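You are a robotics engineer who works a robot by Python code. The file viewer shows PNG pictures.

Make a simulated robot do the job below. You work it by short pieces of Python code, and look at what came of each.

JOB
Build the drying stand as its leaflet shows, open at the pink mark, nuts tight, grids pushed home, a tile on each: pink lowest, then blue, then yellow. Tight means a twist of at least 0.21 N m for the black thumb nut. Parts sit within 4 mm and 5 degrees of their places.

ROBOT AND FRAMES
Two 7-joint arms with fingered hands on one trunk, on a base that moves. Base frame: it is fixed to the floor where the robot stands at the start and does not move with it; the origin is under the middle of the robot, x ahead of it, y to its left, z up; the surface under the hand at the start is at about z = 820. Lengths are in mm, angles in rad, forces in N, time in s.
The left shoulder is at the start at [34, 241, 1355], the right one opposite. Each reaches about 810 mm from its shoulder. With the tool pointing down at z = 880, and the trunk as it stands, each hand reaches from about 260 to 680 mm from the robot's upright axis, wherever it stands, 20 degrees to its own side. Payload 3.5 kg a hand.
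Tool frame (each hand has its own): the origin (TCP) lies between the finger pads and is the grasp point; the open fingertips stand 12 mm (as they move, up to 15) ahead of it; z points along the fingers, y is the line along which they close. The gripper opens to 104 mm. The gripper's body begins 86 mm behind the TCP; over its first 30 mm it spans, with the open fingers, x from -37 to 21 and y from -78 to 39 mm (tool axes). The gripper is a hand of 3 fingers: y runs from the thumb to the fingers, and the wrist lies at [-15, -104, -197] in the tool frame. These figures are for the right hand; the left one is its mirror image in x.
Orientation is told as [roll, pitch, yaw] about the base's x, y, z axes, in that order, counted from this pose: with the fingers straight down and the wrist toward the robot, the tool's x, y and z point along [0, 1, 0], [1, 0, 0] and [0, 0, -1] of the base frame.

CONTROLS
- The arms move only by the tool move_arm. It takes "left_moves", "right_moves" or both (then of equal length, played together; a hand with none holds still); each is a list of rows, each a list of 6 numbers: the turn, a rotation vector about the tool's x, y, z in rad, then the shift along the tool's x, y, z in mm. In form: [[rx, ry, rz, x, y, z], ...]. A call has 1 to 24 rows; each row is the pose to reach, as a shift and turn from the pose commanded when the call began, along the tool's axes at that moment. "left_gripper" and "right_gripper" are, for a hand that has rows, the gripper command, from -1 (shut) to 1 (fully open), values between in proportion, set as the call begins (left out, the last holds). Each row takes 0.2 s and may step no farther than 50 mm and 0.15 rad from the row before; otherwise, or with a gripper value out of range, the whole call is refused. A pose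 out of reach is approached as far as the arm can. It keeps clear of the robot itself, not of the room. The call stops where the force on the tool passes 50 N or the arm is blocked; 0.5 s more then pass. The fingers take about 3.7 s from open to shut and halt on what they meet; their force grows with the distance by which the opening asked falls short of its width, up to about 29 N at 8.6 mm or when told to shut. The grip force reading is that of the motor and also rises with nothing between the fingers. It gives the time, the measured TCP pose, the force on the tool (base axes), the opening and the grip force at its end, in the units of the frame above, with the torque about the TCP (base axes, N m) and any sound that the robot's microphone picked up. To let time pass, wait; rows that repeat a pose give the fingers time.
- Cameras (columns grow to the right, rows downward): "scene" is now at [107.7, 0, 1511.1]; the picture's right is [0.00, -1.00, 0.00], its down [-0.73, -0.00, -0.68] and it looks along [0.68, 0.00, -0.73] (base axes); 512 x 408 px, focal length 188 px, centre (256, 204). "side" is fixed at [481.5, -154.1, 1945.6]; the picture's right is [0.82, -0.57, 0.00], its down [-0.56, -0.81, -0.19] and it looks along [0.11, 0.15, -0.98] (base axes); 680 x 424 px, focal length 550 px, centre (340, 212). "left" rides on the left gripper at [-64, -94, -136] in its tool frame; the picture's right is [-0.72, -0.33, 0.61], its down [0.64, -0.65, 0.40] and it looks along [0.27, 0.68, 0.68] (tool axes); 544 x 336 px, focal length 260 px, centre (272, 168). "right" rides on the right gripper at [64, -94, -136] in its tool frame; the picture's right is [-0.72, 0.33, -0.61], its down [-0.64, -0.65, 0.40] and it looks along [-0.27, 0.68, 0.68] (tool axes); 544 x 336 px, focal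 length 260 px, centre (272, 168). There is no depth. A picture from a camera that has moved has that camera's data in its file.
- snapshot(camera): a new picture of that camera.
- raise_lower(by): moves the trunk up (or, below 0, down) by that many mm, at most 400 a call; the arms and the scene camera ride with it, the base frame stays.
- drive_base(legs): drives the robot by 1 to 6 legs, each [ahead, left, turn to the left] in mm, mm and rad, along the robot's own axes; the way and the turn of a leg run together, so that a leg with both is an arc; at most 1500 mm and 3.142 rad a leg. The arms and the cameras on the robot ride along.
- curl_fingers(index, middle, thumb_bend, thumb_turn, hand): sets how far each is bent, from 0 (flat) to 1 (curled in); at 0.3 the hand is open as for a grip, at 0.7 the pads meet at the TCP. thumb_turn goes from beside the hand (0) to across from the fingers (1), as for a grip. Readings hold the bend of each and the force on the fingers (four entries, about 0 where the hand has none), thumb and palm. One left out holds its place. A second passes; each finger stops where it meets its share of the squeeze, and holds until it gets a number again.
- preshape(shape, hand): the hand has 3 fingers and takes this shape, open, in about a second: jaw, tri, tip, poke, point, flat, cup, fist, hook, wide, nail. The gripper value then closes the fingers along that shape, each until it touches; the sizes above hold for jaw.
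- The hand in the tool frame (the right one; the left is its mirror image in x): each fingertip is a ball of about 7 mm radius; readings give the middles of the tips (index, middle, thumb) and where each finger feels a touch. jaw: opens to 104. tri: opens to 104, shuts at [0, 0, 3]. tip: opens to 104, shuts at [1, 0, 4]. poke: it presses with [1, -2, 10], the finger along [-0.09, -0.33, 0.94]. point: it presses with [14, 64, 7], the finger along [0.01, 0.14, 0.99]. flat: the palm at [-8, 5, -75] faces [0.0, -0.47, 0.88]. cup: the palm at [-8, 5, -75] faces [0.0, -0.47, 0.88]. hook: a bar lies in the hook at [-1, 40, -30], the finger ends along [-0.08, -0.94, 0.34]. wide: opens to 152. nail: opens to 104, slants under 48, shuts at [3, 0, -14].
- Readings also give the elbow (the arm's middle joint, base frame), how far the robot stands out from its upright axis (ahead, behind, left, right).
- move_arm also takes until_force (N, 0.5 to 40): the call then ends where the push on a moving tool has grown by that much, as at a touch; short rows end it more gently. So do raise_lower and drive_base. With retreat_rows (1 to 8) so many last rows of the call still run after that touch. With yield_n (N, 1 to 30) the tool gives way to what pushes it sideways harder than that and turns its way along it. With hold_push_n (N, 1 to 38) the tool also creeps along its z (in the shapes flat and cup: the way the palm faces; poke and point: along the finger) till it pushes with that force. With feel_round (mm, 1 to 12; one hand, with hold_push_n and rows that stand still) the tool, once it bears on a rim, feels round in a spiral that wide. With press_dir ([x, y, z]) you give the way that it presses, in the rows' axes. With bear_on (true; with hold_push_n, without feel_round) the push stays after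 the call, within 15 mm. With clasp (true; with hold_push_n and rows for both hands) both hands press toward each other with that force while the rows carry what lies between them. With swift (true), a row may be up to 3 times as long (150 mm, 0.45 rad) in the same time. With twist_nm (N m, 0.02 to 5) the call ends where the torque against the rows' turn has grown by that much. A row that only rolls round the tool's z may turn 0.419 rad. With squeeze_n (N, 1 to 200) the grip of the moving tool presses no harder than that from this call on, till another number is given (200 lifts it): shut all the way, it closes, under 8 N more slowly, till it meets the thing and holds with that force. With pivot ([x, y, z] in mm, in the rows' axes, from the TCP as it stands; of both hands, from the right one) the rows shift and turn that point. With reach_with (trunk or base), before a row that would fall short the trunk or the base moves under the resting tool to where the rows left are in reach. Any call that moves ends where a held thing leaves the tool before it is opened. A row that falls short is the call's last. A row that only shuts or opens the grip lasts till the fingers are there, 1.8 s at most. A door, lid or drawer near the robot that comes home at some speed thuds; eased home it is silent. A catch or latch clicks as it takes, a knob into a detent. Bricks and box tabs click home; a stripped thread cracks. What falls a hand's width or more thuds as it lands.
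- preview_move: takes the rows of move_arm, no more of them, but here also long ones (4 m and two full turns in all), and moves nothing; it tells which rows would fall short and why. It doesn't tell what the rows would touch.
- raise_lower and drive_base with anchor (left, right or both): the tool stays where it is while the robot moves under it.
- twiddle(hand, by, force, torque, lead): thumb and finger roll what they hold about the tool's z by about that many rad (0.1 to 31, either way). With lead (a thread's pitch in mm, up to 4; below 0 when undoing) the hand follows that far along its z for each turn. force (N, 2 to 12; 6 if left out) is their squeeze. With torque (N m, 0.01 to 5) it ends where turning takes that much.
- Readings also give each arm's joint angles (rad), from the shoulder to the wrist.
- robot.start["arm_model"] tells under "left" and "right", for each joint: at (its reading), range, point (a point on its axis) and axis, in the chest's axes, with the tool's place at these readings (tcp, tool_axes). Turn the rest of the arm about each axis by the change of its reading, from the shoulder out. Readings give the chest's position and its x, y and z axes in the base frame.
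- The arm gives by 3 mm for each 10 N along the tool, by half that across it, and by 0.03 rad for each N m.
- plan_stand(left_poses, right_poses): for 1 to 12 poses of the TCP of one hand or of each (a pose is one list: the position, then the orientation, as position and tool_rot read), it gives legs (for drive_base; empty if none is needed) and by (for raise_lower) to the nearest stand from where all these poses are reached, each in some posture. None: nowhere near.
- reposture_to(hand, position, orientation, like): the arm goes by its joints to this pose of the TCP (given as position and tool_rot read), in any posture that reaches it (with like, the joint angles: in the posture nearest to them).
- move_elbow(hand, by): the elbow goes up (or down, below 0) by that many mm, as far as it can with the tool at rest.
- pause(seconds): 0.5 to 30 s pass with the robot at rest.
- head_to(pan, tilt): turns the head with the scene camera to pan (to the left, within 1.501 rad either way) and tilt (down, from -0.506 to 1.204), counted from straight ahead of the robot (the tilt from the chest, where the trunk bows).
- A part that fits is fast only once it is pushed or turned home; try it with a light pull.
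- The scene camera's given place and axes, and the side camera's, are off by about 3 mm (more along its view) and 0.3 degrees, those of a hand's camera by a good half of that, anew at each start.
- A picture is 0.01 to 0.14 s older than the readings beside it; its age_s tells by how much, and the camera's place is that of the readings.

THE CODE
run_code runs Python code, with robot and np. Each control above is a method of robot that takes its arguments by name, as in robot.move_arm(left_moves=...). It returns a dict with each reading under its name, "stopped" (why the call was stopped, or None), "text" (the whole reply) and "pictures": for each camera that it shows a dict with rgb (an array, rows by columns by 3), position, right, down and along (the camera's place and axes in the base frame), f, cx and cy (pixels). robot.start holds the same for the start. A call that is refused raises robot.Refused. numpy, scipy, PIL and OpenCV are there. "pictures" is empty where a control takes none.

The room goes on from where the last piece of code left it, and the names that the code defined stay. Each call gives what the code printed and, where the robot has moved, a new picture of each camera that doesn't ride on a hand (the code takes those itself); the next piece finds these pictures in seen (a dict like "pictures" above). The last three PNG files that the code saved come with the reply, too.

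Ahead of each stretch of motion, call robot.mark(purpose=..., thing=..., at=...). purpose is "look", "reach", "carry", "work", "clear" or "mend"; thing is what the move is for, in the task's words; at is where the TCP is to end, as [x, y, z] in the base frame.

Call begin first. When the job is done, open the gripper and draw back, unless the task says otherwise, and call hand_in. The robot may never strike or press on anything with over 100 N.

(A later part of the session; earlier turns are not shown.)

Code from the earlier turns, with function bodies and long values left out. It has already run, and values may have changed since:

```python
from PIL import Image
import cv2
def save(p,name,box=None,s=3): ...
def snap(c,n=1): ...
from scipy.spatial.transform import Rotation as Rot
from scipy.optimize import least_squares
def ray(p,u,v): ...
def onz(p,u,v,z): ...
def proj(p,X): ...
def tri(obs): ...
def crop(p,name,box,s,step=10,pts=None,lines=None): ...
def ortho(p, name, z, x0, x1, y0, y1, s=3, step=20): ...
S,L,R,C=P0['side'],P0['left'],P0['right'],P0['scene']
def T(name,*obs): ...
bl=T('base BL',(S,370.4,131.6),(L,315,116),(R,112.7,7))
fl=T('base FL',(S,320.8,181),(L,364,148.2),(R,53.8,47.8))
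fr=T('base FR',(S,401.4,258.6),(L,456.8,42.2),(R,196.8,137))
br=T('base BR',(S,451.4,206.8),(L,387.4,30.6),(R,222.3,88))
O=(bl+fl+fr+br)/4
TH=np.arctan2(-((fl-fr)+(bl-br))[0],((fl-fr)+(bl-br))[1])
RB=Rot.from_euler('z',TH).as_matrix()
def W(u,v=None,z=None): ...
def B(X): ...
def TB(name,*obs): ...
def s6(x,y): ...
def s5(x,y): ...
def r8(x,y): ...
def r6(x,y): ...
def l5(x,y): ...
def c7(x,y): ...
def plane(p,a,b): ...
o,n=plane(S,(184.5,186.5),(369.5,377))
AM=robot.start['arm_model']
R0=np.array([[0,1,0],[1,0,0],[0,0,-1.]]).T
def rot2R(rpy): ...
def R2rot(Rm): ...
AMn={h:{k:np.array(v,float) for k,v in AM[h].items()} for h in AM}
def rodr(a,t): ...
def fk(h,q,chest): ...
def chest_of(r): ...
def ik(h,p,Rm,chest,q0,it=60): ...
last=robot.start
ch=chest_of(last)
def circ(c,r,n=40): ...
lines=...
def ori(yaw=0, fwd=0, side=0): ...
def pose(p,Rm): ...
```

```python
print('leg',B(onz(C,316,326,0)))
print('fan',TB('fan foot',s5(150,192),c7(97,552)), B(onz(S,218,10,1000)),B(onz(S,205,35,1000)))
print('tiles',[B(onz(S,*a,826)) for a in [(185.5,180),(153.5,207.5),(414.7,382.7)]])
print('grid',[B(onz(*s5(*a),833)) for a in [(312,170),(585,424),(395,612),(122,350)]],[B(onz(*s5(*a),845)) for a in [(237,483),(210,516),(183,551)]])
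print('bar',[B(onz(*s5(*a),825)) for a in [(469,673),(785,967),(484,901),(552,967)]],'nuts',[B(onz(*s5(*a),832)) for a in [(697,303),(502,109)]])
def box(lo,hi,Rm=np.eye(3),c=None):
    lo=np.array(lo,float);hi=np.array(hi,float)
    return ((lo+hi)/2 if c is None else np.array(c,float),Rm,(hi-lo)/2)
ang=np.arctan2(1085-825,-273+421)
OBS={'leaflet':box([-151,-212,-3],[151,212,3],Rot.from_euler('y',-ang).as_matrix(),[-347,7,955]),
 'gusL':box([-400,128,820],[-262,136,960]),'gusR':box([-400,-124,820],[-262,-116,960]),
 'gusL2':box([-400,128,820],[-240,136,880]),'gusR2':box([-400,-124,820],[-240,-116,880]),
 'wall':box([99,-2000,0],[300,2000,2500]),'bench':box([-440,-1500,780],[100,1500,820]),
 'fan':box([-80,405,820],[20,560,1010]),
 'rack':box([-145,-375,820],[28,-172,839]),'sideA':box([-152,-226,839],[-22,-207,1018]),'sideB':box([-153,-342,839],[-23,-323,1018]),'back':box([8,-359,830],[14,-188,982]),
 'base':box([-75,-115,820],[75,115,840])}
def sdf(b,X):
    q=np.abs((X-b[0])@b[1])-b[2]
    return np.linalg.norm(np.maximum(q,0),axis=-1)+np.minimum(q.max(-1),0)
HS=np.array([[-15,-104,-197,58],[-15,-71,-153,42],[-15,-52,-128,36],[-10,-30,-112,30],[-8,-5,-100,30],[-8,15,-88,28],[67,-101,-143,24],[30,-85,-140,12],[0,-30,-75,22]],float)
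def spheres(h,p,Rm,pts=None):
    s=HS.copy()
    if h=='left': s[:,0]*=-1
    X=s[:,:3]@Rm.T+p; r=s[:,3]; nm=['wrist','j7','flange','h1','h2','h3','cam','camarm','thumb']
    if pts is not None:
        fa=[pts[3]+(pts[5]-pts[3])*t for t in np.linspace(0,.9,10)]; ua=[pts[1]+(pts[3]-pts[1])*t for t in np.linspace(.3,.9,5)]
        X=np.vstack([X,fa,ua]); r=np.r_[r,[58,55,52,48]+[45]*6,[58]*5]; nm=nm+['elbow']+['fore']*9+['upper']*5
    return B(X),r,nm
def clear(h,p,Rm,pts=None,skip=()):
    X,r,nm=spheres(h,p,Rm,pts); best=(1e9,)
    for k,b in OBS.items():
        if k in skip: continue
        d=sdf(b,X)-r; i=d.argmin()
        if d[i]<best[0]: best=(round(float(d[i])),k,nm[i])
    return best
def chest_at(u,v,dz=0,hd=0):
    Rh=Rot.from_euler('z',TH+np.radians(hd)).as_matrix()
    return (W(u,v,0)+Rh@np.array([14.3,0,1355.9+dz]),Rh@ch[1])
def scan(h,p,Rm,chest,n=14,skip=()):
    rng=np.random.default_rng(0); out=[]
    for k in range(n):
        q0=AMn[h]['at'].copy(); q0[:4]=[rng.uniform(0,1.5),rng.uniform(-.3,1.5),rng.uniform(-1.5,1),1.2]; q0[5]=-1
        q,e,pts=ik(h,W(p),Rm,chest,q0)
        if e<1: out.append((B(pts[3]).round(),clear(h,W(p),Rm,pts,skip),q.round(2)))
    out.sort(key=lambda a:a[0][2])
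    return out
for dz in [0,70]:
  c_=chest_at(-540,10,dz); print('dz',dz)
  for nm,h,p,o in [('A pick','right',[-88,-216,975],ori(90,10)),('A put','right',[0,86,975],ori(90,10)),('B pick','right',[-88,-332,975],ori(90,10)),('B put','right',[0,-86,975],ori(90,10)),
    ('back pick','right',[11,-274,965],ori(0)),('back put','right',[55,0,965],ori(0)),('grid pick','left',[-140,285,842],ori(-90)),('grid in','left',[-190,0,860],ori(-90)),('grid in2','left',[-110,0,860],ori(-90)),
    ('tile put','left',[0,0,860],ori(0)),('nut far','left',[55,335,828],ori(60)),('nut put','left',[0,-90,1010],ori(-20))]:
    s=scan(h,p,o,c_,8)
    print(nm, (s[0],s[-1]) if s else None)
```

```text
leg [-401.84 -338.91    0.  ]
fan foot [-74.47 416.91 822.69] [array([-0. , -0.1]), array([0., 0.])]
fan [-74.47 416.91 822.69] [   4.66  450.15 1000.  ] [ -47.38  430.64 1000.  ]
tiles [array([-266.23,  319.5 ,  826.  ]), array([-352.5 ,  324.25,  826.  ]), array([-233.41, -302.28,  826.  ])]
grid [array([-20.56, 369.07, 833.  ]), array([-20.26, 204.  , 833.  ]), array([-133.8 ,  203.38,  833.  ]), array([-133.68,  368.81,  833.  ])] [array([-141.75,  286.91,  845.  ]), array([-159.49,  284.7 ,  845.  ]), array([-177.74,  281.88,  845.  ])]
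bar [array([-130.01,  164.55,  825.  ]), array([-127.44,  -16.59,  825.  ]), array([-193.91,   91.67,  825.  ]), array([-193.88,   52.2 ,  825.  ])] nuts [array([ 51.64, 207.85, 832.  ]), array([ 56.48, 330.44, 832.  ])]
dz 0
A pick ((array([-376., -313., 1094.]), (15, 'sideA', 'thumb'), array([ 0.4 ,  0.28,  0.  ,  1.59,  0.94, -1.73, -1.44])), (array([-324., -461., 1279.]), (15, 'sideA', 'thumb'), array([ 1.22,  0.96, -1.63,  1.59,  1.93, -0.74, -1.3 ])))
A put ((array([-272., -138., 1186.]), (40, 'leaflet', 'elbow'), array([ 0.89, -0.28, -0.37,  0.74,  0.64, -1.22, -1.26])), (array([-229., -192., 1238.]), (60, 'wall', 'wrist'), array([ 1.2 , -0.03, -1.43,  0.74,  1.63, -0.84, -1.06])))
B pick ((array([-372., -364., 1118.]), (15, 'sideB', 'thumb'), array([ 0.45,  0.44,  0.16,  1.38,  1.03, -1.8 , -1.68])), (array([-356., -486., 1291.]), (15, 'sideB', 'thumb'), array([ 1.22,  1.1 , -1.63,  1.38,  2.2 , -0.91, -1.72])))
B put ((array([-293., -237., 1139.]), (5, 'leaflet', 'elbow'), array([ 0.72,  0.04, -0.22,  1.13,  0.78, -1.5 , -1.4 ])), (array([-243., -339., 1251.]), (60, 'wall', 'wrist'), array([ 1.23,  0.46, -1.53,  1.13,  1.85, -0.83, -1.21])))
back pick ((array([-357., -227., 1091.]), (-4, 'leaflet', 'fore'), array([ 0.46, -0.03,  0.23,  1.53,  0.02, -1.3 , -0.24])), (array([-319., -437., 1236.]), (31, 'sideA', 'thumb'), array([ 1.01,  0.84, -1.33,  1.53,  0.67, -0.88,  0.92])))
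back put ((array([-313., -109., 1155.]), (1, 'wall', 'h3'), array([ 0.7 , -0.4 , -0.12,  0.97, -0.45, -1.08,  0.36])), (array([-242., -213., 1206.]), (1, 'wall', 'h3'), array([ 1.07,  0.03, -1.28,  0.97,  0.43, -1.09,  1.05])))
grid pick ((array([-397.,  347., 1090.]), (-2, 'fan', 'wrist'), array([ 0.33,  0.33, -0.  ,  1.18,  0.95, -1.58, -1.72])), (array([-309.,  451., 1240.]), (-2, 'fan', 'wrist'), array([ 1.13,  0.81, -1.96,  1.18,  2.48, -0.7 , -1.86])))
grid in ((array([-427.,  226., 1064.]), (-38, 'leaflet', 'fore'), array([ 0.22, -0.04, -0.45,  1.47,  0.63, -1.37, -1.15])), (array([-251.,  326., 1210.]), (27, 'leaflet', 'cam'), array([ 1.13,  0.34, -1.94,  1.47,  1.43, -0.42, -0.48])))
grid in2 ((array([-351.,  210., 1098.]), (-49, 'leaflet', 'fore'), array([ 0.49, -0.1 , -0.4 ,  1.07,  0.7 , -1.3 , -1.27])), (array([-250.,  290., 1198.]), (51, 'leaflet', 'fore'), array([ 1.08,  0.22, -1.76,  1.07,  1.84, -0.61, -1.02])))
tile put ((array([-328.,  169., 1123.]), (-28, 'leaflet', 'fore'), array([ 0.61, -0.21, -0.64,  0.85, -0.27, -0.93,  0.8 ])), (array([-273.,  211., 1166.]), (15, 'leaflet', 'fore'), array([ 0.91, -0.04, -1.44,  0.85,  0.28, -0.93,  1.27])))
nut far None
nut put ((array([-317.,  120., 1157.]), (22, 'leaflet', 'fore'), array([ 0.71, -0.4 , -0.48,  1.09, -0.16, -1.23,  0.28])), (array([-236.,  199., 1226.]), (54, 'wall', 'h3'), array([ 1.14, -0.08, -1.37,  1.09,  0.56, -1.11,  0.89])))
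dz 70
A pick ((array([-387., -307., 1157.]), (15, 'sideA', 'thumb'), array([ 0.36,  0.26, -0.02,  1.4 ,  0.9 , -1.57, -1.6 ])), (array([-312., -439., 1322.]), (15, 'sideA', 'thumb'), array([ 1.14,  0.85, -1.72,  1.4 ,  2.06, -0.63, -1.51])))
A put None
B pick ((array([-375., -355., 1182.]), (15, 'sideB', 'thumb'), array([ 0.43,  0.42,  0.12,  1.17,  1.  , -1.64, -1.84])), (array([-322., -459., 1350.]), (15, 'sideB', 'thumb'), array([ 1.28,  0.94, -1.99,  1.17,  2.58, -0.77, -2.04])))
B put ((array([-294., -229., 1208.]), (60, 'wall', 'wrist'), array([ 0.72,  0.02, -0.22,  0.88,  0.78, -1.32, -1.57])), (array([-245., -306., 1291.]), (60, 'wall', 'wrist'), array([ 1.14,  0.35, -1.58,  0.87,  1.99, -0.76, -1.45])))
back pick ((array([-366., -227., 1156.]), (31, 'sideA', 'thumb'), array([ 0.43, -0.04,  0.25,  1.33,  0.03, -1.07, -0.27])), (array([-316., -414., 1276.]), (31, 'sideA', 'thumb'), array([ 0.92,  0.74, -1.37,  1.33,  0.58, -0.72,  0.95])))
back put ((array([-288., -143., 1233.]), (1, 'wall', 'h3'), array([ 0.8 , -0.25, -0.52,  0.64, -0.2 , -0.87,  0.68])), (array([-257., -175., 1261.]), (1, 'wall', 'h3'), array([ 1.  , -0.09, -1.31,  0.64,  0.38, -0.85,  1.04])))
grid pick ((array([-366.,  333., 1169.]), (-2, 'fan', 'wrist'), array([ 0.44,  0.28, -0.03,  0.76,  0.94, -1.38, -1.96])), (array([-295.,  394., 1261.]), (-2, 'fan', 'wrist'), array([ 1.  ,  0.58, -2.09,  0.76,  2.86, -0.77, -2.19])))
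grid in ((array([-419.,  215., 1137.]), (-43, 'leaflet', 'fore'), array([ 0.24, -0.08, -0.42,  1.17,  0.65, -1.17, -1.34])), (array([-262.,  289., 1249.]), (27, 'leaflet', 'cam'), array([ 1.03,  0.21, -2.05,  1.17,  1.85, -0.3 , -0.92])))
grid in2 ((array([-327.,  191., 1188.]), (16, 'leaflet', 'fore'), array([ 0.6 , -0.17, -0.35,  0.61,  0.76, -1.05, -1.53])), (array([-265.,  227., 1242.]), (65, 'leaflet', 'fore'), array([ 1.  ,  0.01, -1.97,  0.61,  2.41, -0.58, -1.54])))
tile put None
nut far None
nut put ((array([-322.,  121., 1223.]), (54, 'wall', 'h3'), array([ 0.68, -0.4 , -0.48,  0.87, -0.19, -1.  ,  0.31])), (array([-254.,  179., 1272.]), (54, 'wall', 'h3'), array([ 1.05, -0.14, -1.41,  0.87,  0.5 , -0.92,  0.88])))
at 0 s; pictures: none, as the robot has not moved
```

```python
PICS={'S0':S,'L0':L,'R0':R,'C0':C}
for k,c in zip(['S0','L0','R0','C0'],['side','left','right','scene']): PICS[k]['cam']=c
def take(c,name,n=4):
    p=snap(c,n); p['cam']=c
    if c in('left','right'): p['tcp']=cur(c)
    PICS[name]=p; return p
def cur(h): return np.array(last[h+'_position'],float),rot2R(last[h+'_tool_rot'])
def rep(r,hs=('left','right')):
    global last
    last=r
    print('t',r['time'],'stopped',r['stopped'],'chest',B(r['chest position']), [ (k,r[k]) for k in r if 'sound' in k or 'heard' in k])
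    for h in hs:
        p,Rm=cur(h); pts=fk(h,r[h+'_joint angles'],chest_of(r))[2]
        print(' ',h,'tcp',B(p),'rpy',np.degrees(Rot.from_matrix(RB.T@Rm@R0.T).as_euler('XYZ')),'F',np.array(r[h+'_contact_force'])@RB,'T',np.array(r[h+'_torque'])@RB,'gap',r[h+'_finger_gap'],'gf',r[h+'_grasp_force'],'ff',r[h+'_finger forces'])
        print('    q',r[h+'_joint angles'],'elbow',B(r[h+'_elbow']),'clear',clear(h,p,Rm,pts))
robot.mark(purpose='reach',thing='left side of the drying stand',at=[float(a) for a in W(-88,-216,975)])
rep(robot.raise_lower(by=50))
save(take('right','R1'),'a.png',None,2.5); save(take('left','L1'),'b.png',None,2.5); take('scene','C1');
```

```text
t 1.2 stopped None chest [-677.14  134.65 1403.9 ] []
  left tcp [-251.29  231.32 1157.1 ] rpy [  0.08   0.1  -11.14] F [-0.04  0.31  0.5 ] T [-0.01  0.    0.02] gap 103.7 gf 0.1 ff [0.0, 0.0, 0.0, 0.1, 0.0, 0.1]
    q [0.374, 0.173, -0.286, 2.332, 0.084, -1.997, 0.36] elbow [-475.59  384.63 1134.2 ] clear (124, 'leaflet', 'thumb')
  right tcp [-294.94 -140.31 1126.9 ] rpy [  0.1   -0.08 -11.25] F [-0.43  0.39 -0.5 ] T [ 0.    0.02 -0.02] gap 103.6 gf 0.1 ff [0.0, 0.0, 0.0, 0.0, 0.0, 0.0]
    q [0.321, 0.119, -0.182, 2.196, 0.051, -1.833, 0.223] elbow [-598.63 -152.89 1126.4 ] clear (99, 'leaflet', 'h3')
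at 1 s; pictures: scene, side, a.png, b.png
```

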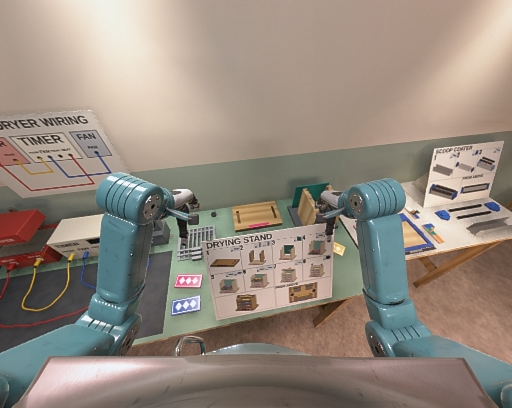

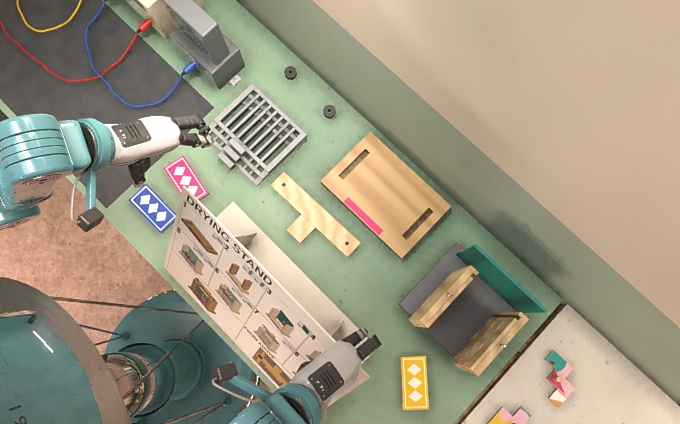

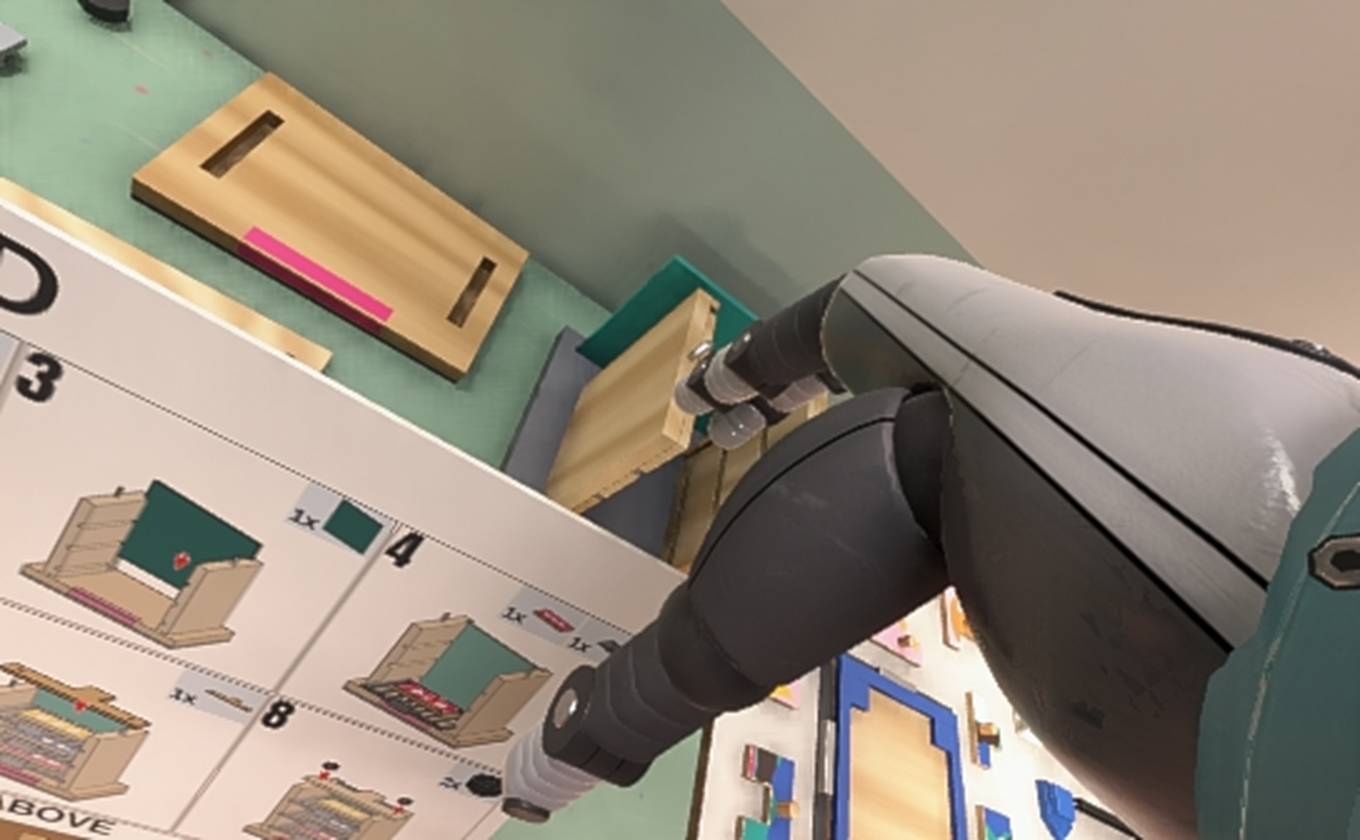

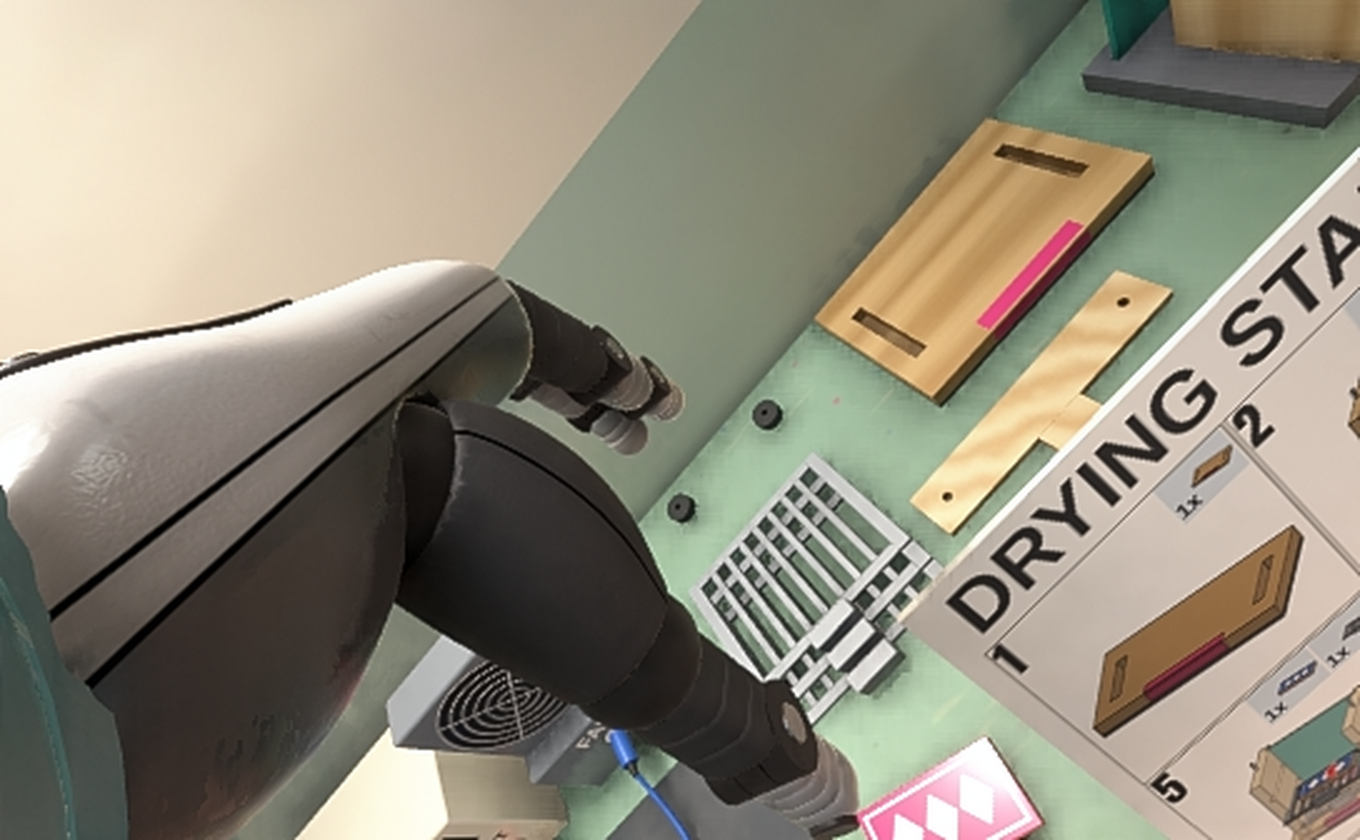

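```python
def rectify(p,o,ex,ey,w,h,s):
    a,b=np.meshgrid((np.arange(int(w*s))+.5)/s,(np.arange(int(h*s))+.5)/s)
    X=np.array(o)+a[...,None]*np.array(ex)+b[...,None]*np.array(ey)
    Q=proj(p,W(X))-.5
    return cv2.remap(p['rgb'],Q[...,0].astype(np.float32),Q[...,1].astype(np.float32),cv2.INTER_CUBIC)
ey=np.array([-np.cos(ang),0,-np.sin(ang)]); ex=np.array([0,-1,0]); o=np.array([-273,218,1085])
o2=o+ex*220+ey*195
ims=[rectify(PICS[k],o2,ex,ey,180,100,4) for k in ['C0','C1','S0','R0']]
Image.fromarray(np.vstack([np.hstack(ims[:2]),np.hstack(ims[2:])])).save('a.png')
Image.fromarray(rectify(PICS['R0'],o+ex*200+ey*20,ex,ey,220,200,6)).save('b.png')
x,y,hd=last['robot x, y, heading']; print(x,y,hd)
def leg_to(u,v,hdg):
    x,y,hd=last['robot x, y, heading']; d=W(u,v,0)[:2]-[x,y]; t=TH+np.radians(hdg)-hd
    d=Rot.from_euler('z',-(hd+t/2)).as_matrix()[:2,:2]@d
    if abs(t)>1e-4: d=d*(t/2)/np.sin(t/2)
    return [float(d[0]),float(d[1]),float(t)]
lg=leg_to(-548,20,0); print(lg)
r=robot.drive_base(legs=[lg]); rep(r); print(r['robot x, y, heading'],B(r['robot x, y, heading'][:2]+[0]))
```

```text
-1.0 -4.5 0.001
[149.58113321509893, -98.69970745353, 0.1953739396541913]
t 3.3 stopped None chest [-539.02   24.28 1404.5 ] []
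  left tcp [-142.62  204.09 1157.3 ] rpy [-0.11 -0.06  0.04] F [-0.43 -0.12 -0.4 ] T [-0.   -0.02  0.03] gap 103.7 gf 0.0 ff [0.1, 0.1, 0.1, 0.1, 0.1, 0.1]
    q [0.374, 0.175, -0.288, 2.334, 0.084, -1.998, 0.361] elbow [-391.04  304.29 1134.2 ] clear (92, 'leaflet', 'fore')
  right tcp [-110.91 -172.64 1127.2 ] rpy [-0.    0.06  0.15] F [-1.04  0.41  0.8 ] T [-0.02 -0.02  0.  ] gap 103.6 gf 0.1 ff [0.0, 0.1, 0.1, 0.0, 0.1, 0.0]
    q [0.321, 0.119, -0.18, 2.199, 0.051, -1.834, 0.222] elbow [-405.6  -249.11 1127.8 ] clear (71, 'leaflet', 'fore')
[159.3, -84.3, 0.195] [-545.37   23.1     0.  ]
at 3 s; pictures: scene, side, a.png, b.png
```

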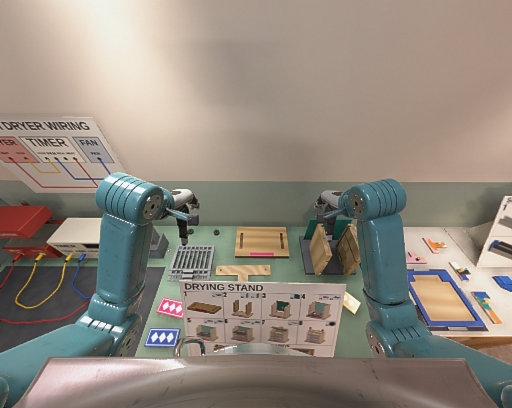

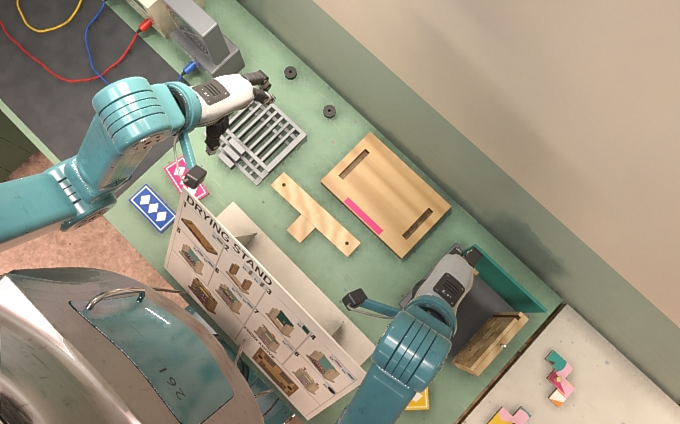

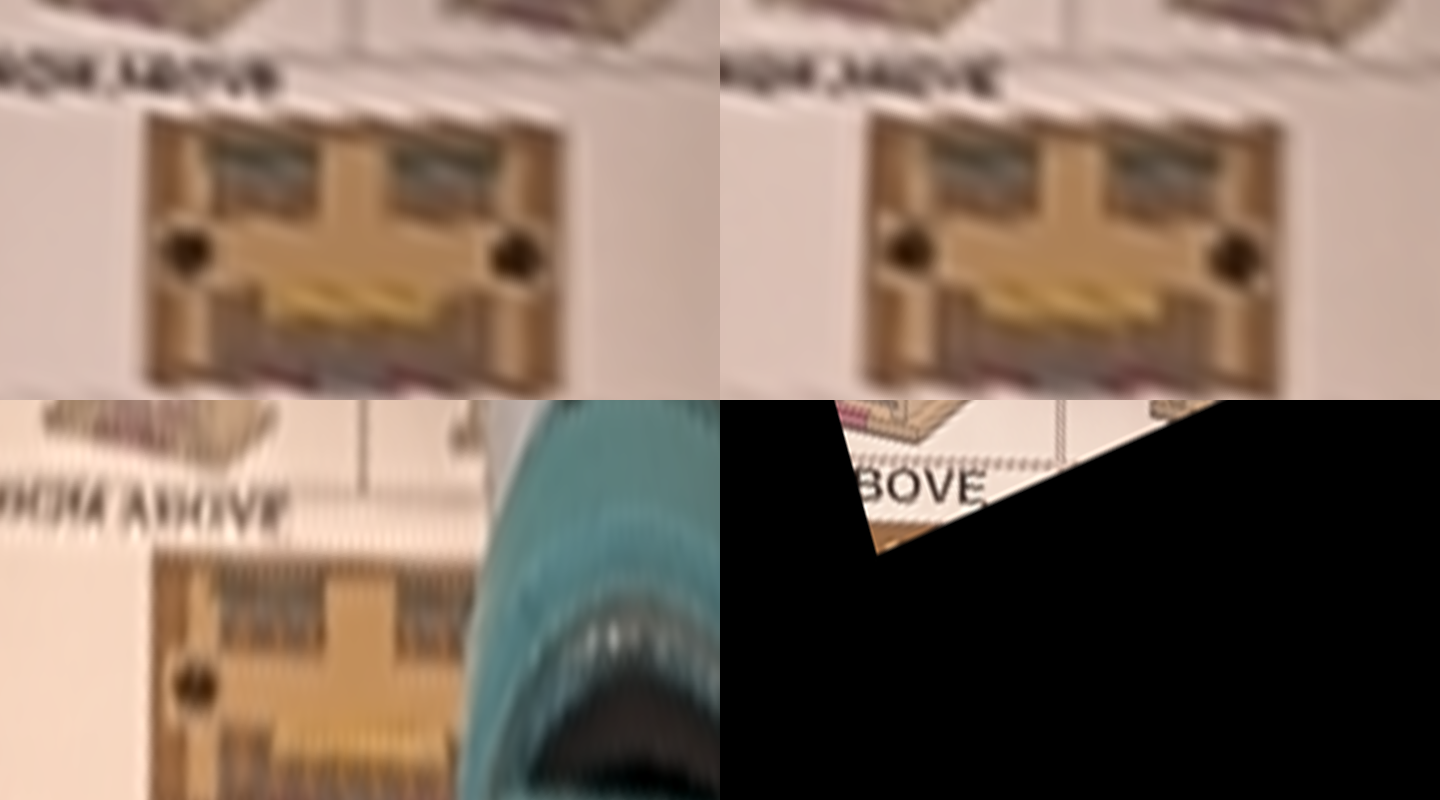

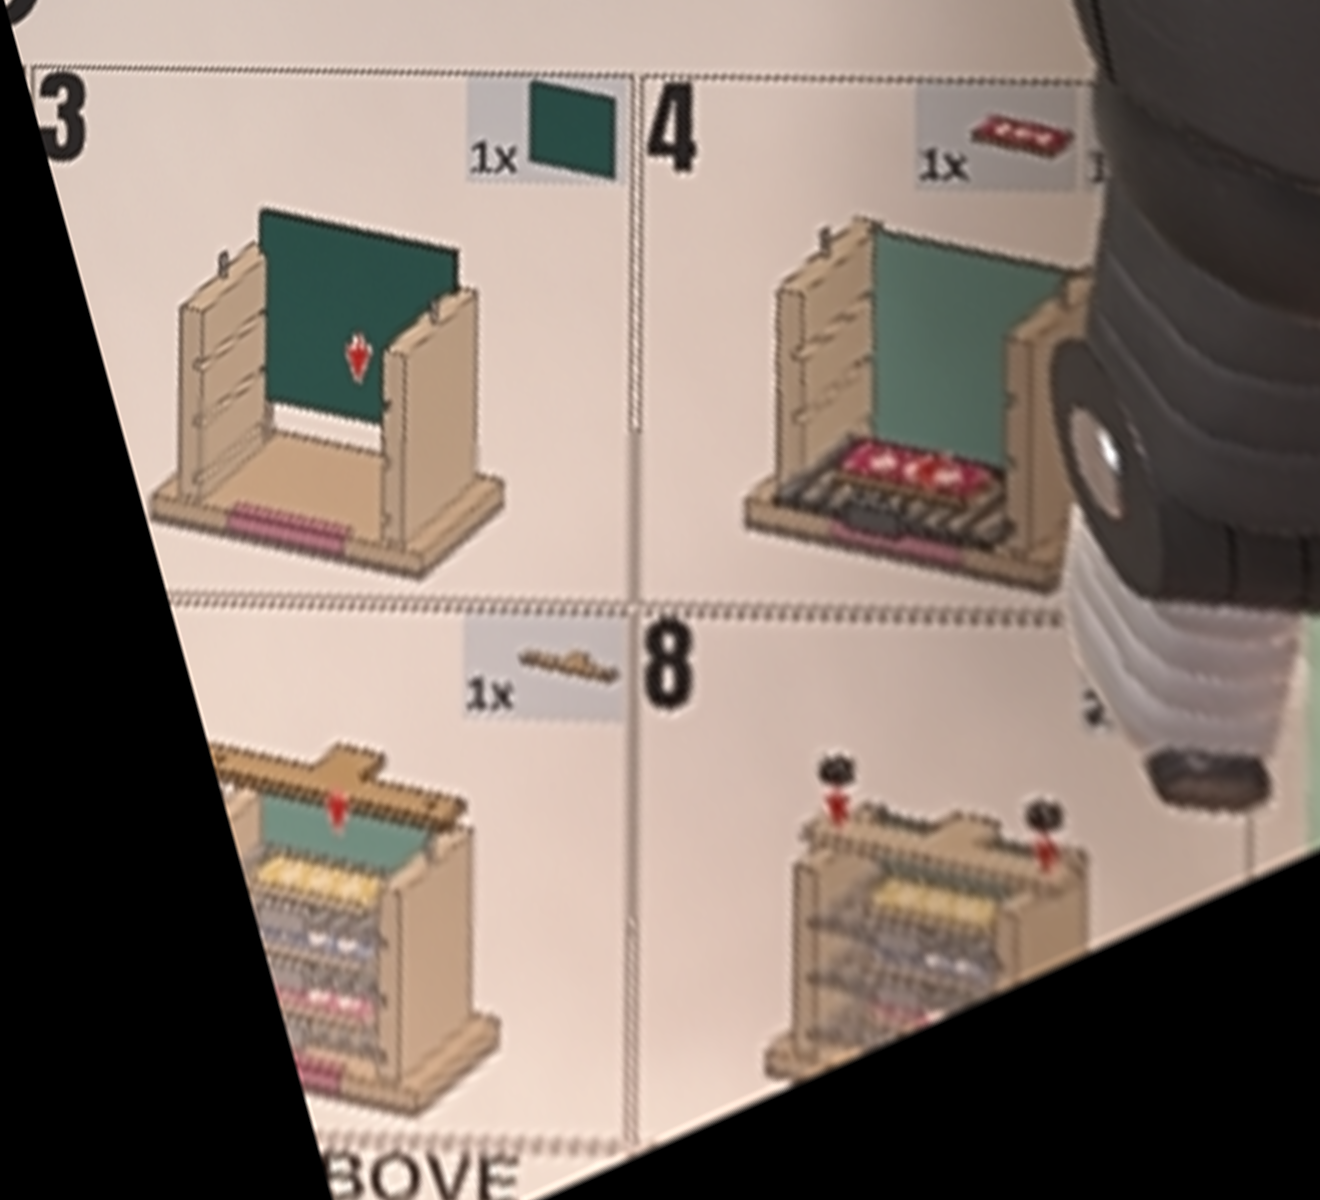

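```python
save(take('right','R2'),'a.png',None,2.5); save(take('left','L2'),'b.png',None,2.5); take('scene','C2'); take('side','S2',8)
crop(PICS['C2'],'c.png',(150,200,380,320),6.5)
```

```text
at 3 s; pictures: a.png, b.png, c.png
```

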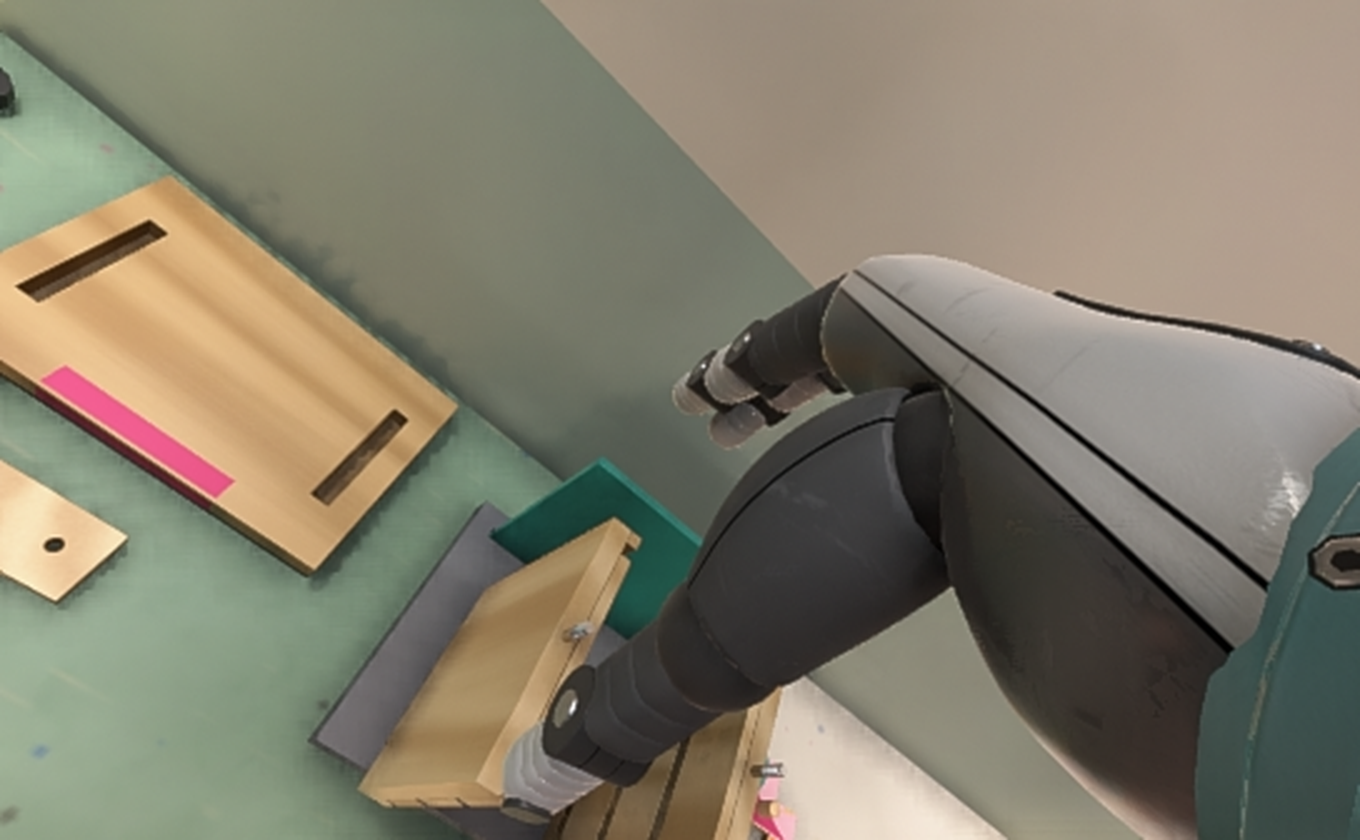

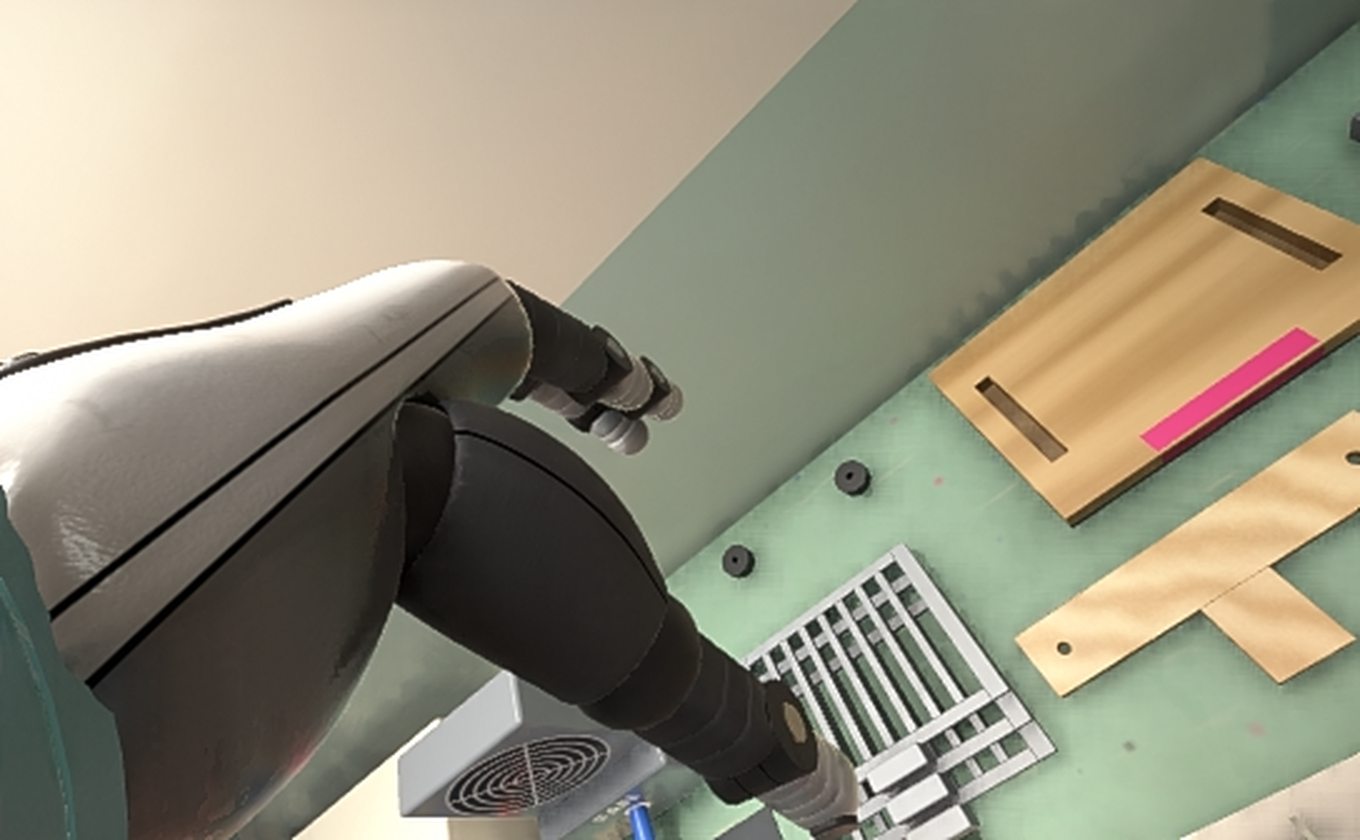

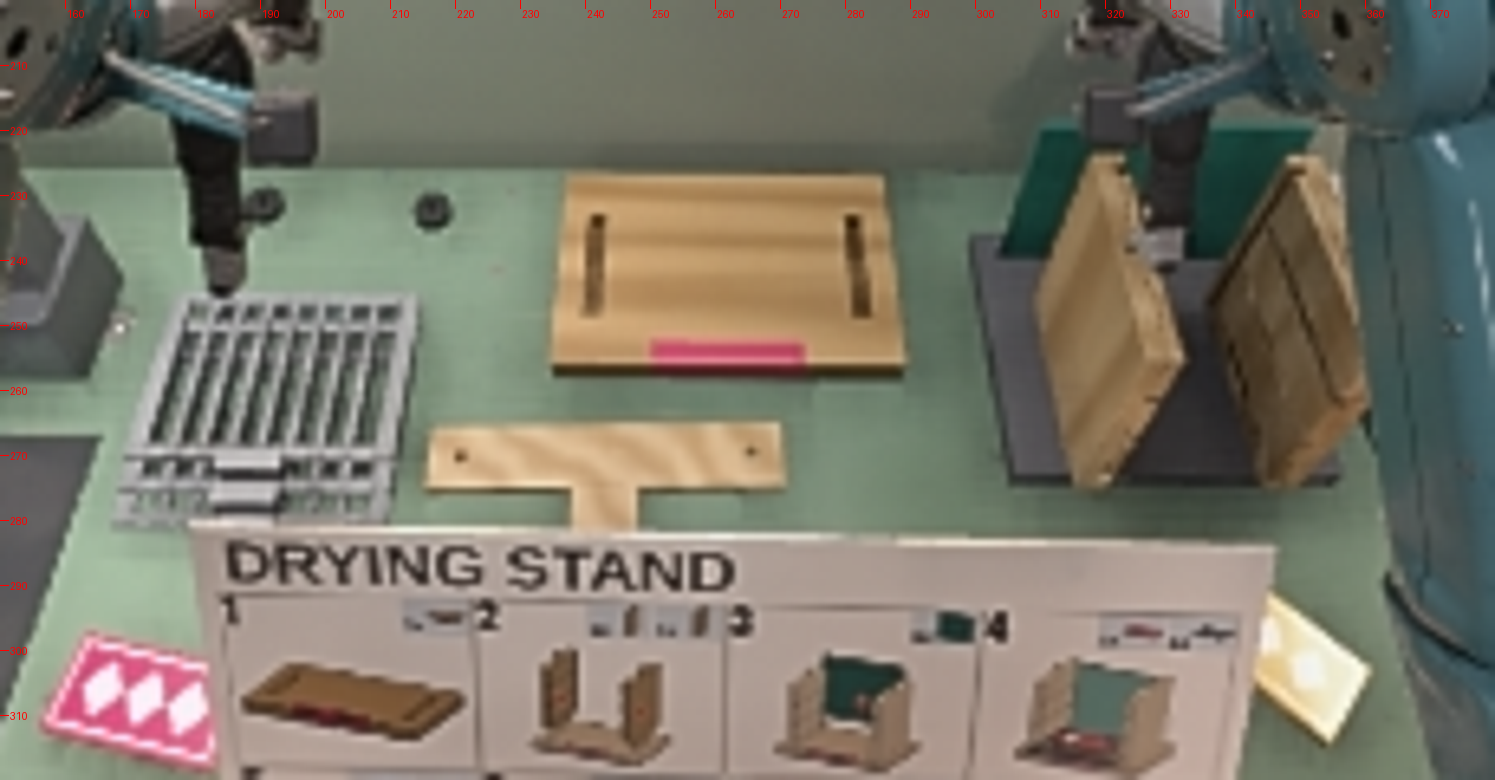

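```python
PT={}
def ob(pic,s,off,**k):
    for n,(x,y) in k.items(): PT.setdefault(n,{})[pic]=(off[0]+x/s,off[1]+y/s)
ob('S0',5,(190,50),bBL=(902,408),bFL=(654,655),bFR=(1057,1043),bBR=(1307,784),lBL=(877,494),lBR=(899,513),lFL=(743,628),lFR=(763,648),rBL=(1196,789),rBR=(1217,808),rFL=(1060,929),rFR=(1081,949),
   hL=(469,673),hR=(785,967),n1=(697,303),n2=(502,109),gBR=(585,424),gBL=(312,170),pBL=(791,736),pFL=(771,757),pBR=(968,904),pFR=(947,926),dot=(713,460),tBL=(469,609),tBR=(853,965))
ob('S0',6,(380,220),kTL=(566,148),aBO=(548,268),aBI=(595,315),aFO=(238,602),rkBL=(460,132),rkFL=(111,501),sA=(420,447),sB=(747,755))
ob('L0',5,(240,0),bBL=(375,580),bFL=(620,741),bFR=(1084,211),bBR=(737,153),lBL=(451,576),lBR=(470,553),lFL=(587,655),lFR=(607,630),rBL=(750,228),rBR=(773,202),rFL=(930,266),rFR=(954,238),
   hR=(1022,524),n1=(269,779),n2=(90,980),gBR=(368,855),pBL=(710,577),pFL=(733,590),pBR=(907,354),pFR=(939,362),dot=(420,751),tBL=(565,959),tBR=(1007,457))
ob('R0',6,(40,0),bBL=(436,42),bFL=(83,287),bFR=(941,822),bBR=(1094,528),lBL=(433,138),lBR=(479,170),lFL=(257,271),lFR=(309,304),rBL=(984,529),rBR=(1015,551),rFL=(891,683),rFR=(928,708),pBL=(400,428),pFL=(371,455),pBR=(758,656),pFR=(738,684),dot=(107,79))
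ob('R0',8,(200,70),kTL=(695,127),aBO=(790,230),aBI=(858,287),sA=(848,405),rkBL=(303,390))
ob('R1',2.5,(0,0),bBL=(270,71),bFL=(132,178),bFR=(463,372),bBR=(529,253),lBL=(271,109),lBR=(285,119),lFL=(200,167),lFR=(218,178),rBL=(486,256),rBR=(497,264),rFL=(447,319),rFR=(461,328),pBL=(254,226),pFL=(244,237),pBR=(393,310),pFR=(386,322),dot=(141,90),kTL=(676,257),aBO=(701,288),aBI=(721,304),rkBL=(568,326))
ob('L1',2.5,(0,0),bBL=(815,320),bFL=(934,398),bFR=(1153,157),bBR=(988,118),lBL=(851,317),lBR=(861,306),lFL=(917,357),lFR=(927,346),rBL=(993,154),rBR=(1004,143),rFL=(1079,177),rFR=(1090,165),pBL=(977,323),pFL=(988,330),pBR=(1070,219),pFR=(1084,224),dot=(837,400),hL=(947,496),hR=(1123,302),n1=(764,413),n2=(679,507),gBR=(812,452),tBL=(909,502),tBR=(1116,270),rkBL=(1083,73),rkFL=(1328,111))
ob('R2',2.5,(0,0),bBL=(171,175),bFR=(312,571),bBR=(458,407),lBL=(151,219),lBR=(168,233),lFL=(16,286),lFR=(38,302),rBL=(395,408),rBR=(409,419),rFL=(311,494),rFR=(327,506),pBL=(65,365),pFL=(41,379),pBR=(235,482),pFR=(218,498),dot=(105,149),hR=(54,544),tBR=(128,537),kTL=(599,461),aBO=(614,517),aBI=(642,540),rkBL=(486,502),rkFL=(311,738),sA=(587,628),sB=(781,771))
ob('L2',2.5,(0,0),bBL=(930,377),bFL=(1067,521),bBR=(1200,156),lBL=(974,387),lBR=(988,375),lFL=(1053,462),lFR=(1069,452),rBL=(1201,211),rBR=(1217,197),rFL=(1323,270),rFR=(1343,257),pBL=(1141,437),pFL=(1158,451),pBR=(1298,327),pFR=(1320,340),dot=(938,481),hL=(1064,648),n1=(852,476),n2=(736,560),gBR=(902,543),tBL=(1015,640))
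ob('C2',6.5,(150,200),bBL=(567,175),bFL=(553,365),bFR=(906,366),bBR=(884,175),hL=(461,456),hR=(751,451),kTL=(1042,130),aBO=(1091,153),aBI=(1122,153),gBR=(420,294),rkBL=(973,236))
ob('C0',1,(0,0),bBL=(231,201.2),bFL=(234,225.2),bFR=(283.7,217.6),bBR=(275.5,195))
ob('C0',7,(150,160),kTL=(1036,135),aBO=(1090,148),aBI=(1118,146))
CAMS=['side','scene','left','right']
CAL={c:np.zeros(6) for c in CAMS}; PN={}
def cor(p,x=None,e=None):
    if isinstance(p,str):
        if e is None: e=PN.get(p)
        p=PICS[p]
    x=CAL[p['cam']] if x is None else x
    if e is not None: x=x+e
    M=np.stack([p['right'],p['down'],p['along']],1); q=dict(p)
    q['position']=p['position']+M@x[:3]; M=M@Rot.from_rotvec(x[3:]/1000).as_matrix()
    q['right'],q['down'],q['along']=M.T; return q
def bundle(extra=None,verbose=True):
    global X3
    names=[n for n in PT if len(PT[n])>1]; pics=sorted({k for n in names for k in PT[n]})
    X0=np.array([B(tri([(cor(k),*uv) for k,uv in PT[n].items()])[0]) for n in names])
    idx={k:[i for i,n in enumerate(names) if k in PT[n]] for k in pics}; uv={k:np.array([PT[names[i]][k] for i in idx[k]]) for k in pics}
    sg={'side':[3,3,5,5,5,5],'scene':[3,3,5,5,5,5],'left':[1.7,1.7,2.5,3,3,3],'right':[1.7,1.7,2.5,3,3,3]}
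    def un(x): return dict(zip(CAMS,x[:24].reshape(4,6))),dict(zip(pics,x[24:24+6*len(pics)].reshape(-1,6))),x[24+6*len(pics):].reshape(-1,3)
    def f(x):
        cal,pn,X=un(x); r=[cal[c]/sg[c] for c in CAMS]+[pn[k]/[.3,.3,.3,1,1,1] for k in pics]
        for k in pics: r.append(((proj(cor(PICS[k],cal[PICS[k]['cam']],pn[k]),W(X[idx[k]]))-uv[k])/.35).ravel())
        D=dict(zip(names,X))
        z=np.array([D[n][2] for n in names if n[0] in 'blrp' and len(n)==3 and n[1] in 'BF']); r.append((z-z.mean())/.2)
        if extra: r.append(np.atleast_1d(extra(D,cal)))
        return np.concatenate(r)
    s=least_squares(f,np.r_[np.concatenate([CAL[c] for c in CAMS]),np.concatenate([PN.get(k,np.zeros(6)) for k in pics]),X0.ravel()],loss='soft_l1',f_scale=2,max_nfev=15)
    cal,pn,X=un(s.x); CAL.update(cal); PN.update(pn); X3=dict(zip(names,X))
    sd=np.sqrt(np.diag(np.linalg.inv(s.jac.T@s.jac))); cs,_,Xs=un(sd)
    print('cost',s.cost,len(s.fun)-len(s.x))
    for c in CAMS: print(c,cal[c],cs[c])
    if verbose:
      for n,x,e in zip(names,X,Xs): print(n,x,e.round(1),max(round(float(np.abs(proj(cor(k),W(x))-PT[n][k]).max()),1) for k in PT[n]))
bundle()
for k in PN: print(k,PN[k])
```

```text
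cost 409.7051969321667 297
side [-1.67 -1.28  1.4   1.86 -1.16 -1.95] [2.49 2.29 2.62 2.33 2.51 2.28]
scene [ 0.06 -0.64 -2.99  1.04 -2.19 -0.64] [2.38 2.32 2.29 2.91 2.96 2.5 ]
left [-0.66 -0.3   2.39  3.2  -2.18  1.78] [1.33 1.27 1.61 2.01 2.14 1.82]
right [ 0.9   1.24  0.61 -0.73 -0.05  0.09] [1.32 1.37 1.63 1.97 1.84 1.71]
bBL [ 74.79 115.04 843.57] [1.9 1.4 2.2] 0.8
bFL [-74.59 115.07 843.42] [1.6 1.3 2.2] 1.2
bFR [ -74.97 -112.58  843.51] [1.7 1.6 2.2] 0.6
bBR [  74.4  -113.67  843.56] [2.  1.7 2.2] 0.4
lBL [ 41.24  96.65 843.56] [1.8 1.4 2.2] 0.7
lBR [ 41.18  84.59 843.61] [1.8 1.4 2.2] 0.5
lFL [-39.57  96.51 843.58] [1.6 1.3 2.2] 0.4
lFR [-39.64  84.7  843.55] [1.6 1.3 2.2] 0.4
rBL [ 40.97 -82.79 843.51] [1.9 1.6 2.2] 0.3
rBR [ 40.83 -94.61 843.55] [1.9 1.6 2.2] 0.5
rFL [-39.92 -82.73 843.57] [1.7 1.6 2.2] 0.3
rFR [-40.15 -94.41 843.54] [1.7 1.6 2.2] 0.3
hL [-130.62  167.07  832.5 ] [1.6 1.3 2.9] 0.1
hR [-127.21  -12.17  830.61] [1.5 1.4 2.3] 0.4
n1 [ 49.82 210.8  838.67] [2.  1.4 2.7] 0.6
n2 [ 54.79 332.9  837.89] [2.1 1.6 2.9] 0.1
gBR [-21.46 207.55 840.22] [1.9 1.4 2.8] 0.4
pBL [-58.73  50.63 843.61] [1.6 1.3 2.2] 0.3
pFL [-70.88  50.83 843.59] [1.6 1.3 2.2] 0.6
pBR [-58.79 -48.86 843.61] [1.6 1.5 2.2] 0.6
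pFR [-71.14 -48.94 843.58] [1.6 1.5 2.2] 0.4
dot [ 10.49 161.22 820.72] [1.8 1.4 2.5] 43.0
tBL [-111.52  187.61  830.48] [1.7 1.3 2.8] 0.4
tBR [-107.23  -31.7   830.35] [1.6 1.5 2.3] 0.3
kTL [  10.82 -187.66  983.54] [1.8 1.7 2.1] 0.7
aBO [ -22.89 -205.4   999.76] [1.8 1.7 2. ] 0.3
aBI [ -23.57 -224.22 1000.11] [1.8 1.8 2. ] 0.4
rkBL [  27.76 -171.25  840.76] [2.  1.8 2.4] 0.5
rkFL [-143.71 -169.93  838.75] [1.6 1.8 2.5] 0.2
sA [ -89.08 -210.4  1020.08] [1.6 1.7 1.9] 0.3
sB [ -89.19 -330.33 1020.31] [1.7 2.1 2.2] 0.0
C0 [-0.01  0.01  0.03 -0.05 -0.11 -0.02]
C2 [ 0.01 -0.01 -0.04  0.1   0.02 -0.  ]
L0 [ 0.02 -0.03 -0.15  0.27  0.44 -0.42]
L1 [ 0.02  0.08  0.06 -0.84 -0.21 -0.27]
L2 [-0.05 -0.07  0.12  0.89 -0.46  0.97]
R0 [ 0.27  0.1   0.01 -0.44  1.33  0.75]
R1 [-0.01 -0.16 -0.09  0.95 -0.37  0.61]
R2 [-0.22  0.1   0.09 -0.53 -0.81 -1.66]
S0 [-0.02 -0.01  0.    0.07 -0.05 -0.08]
at 3 s; pictures: none, as the robot has not moved
```

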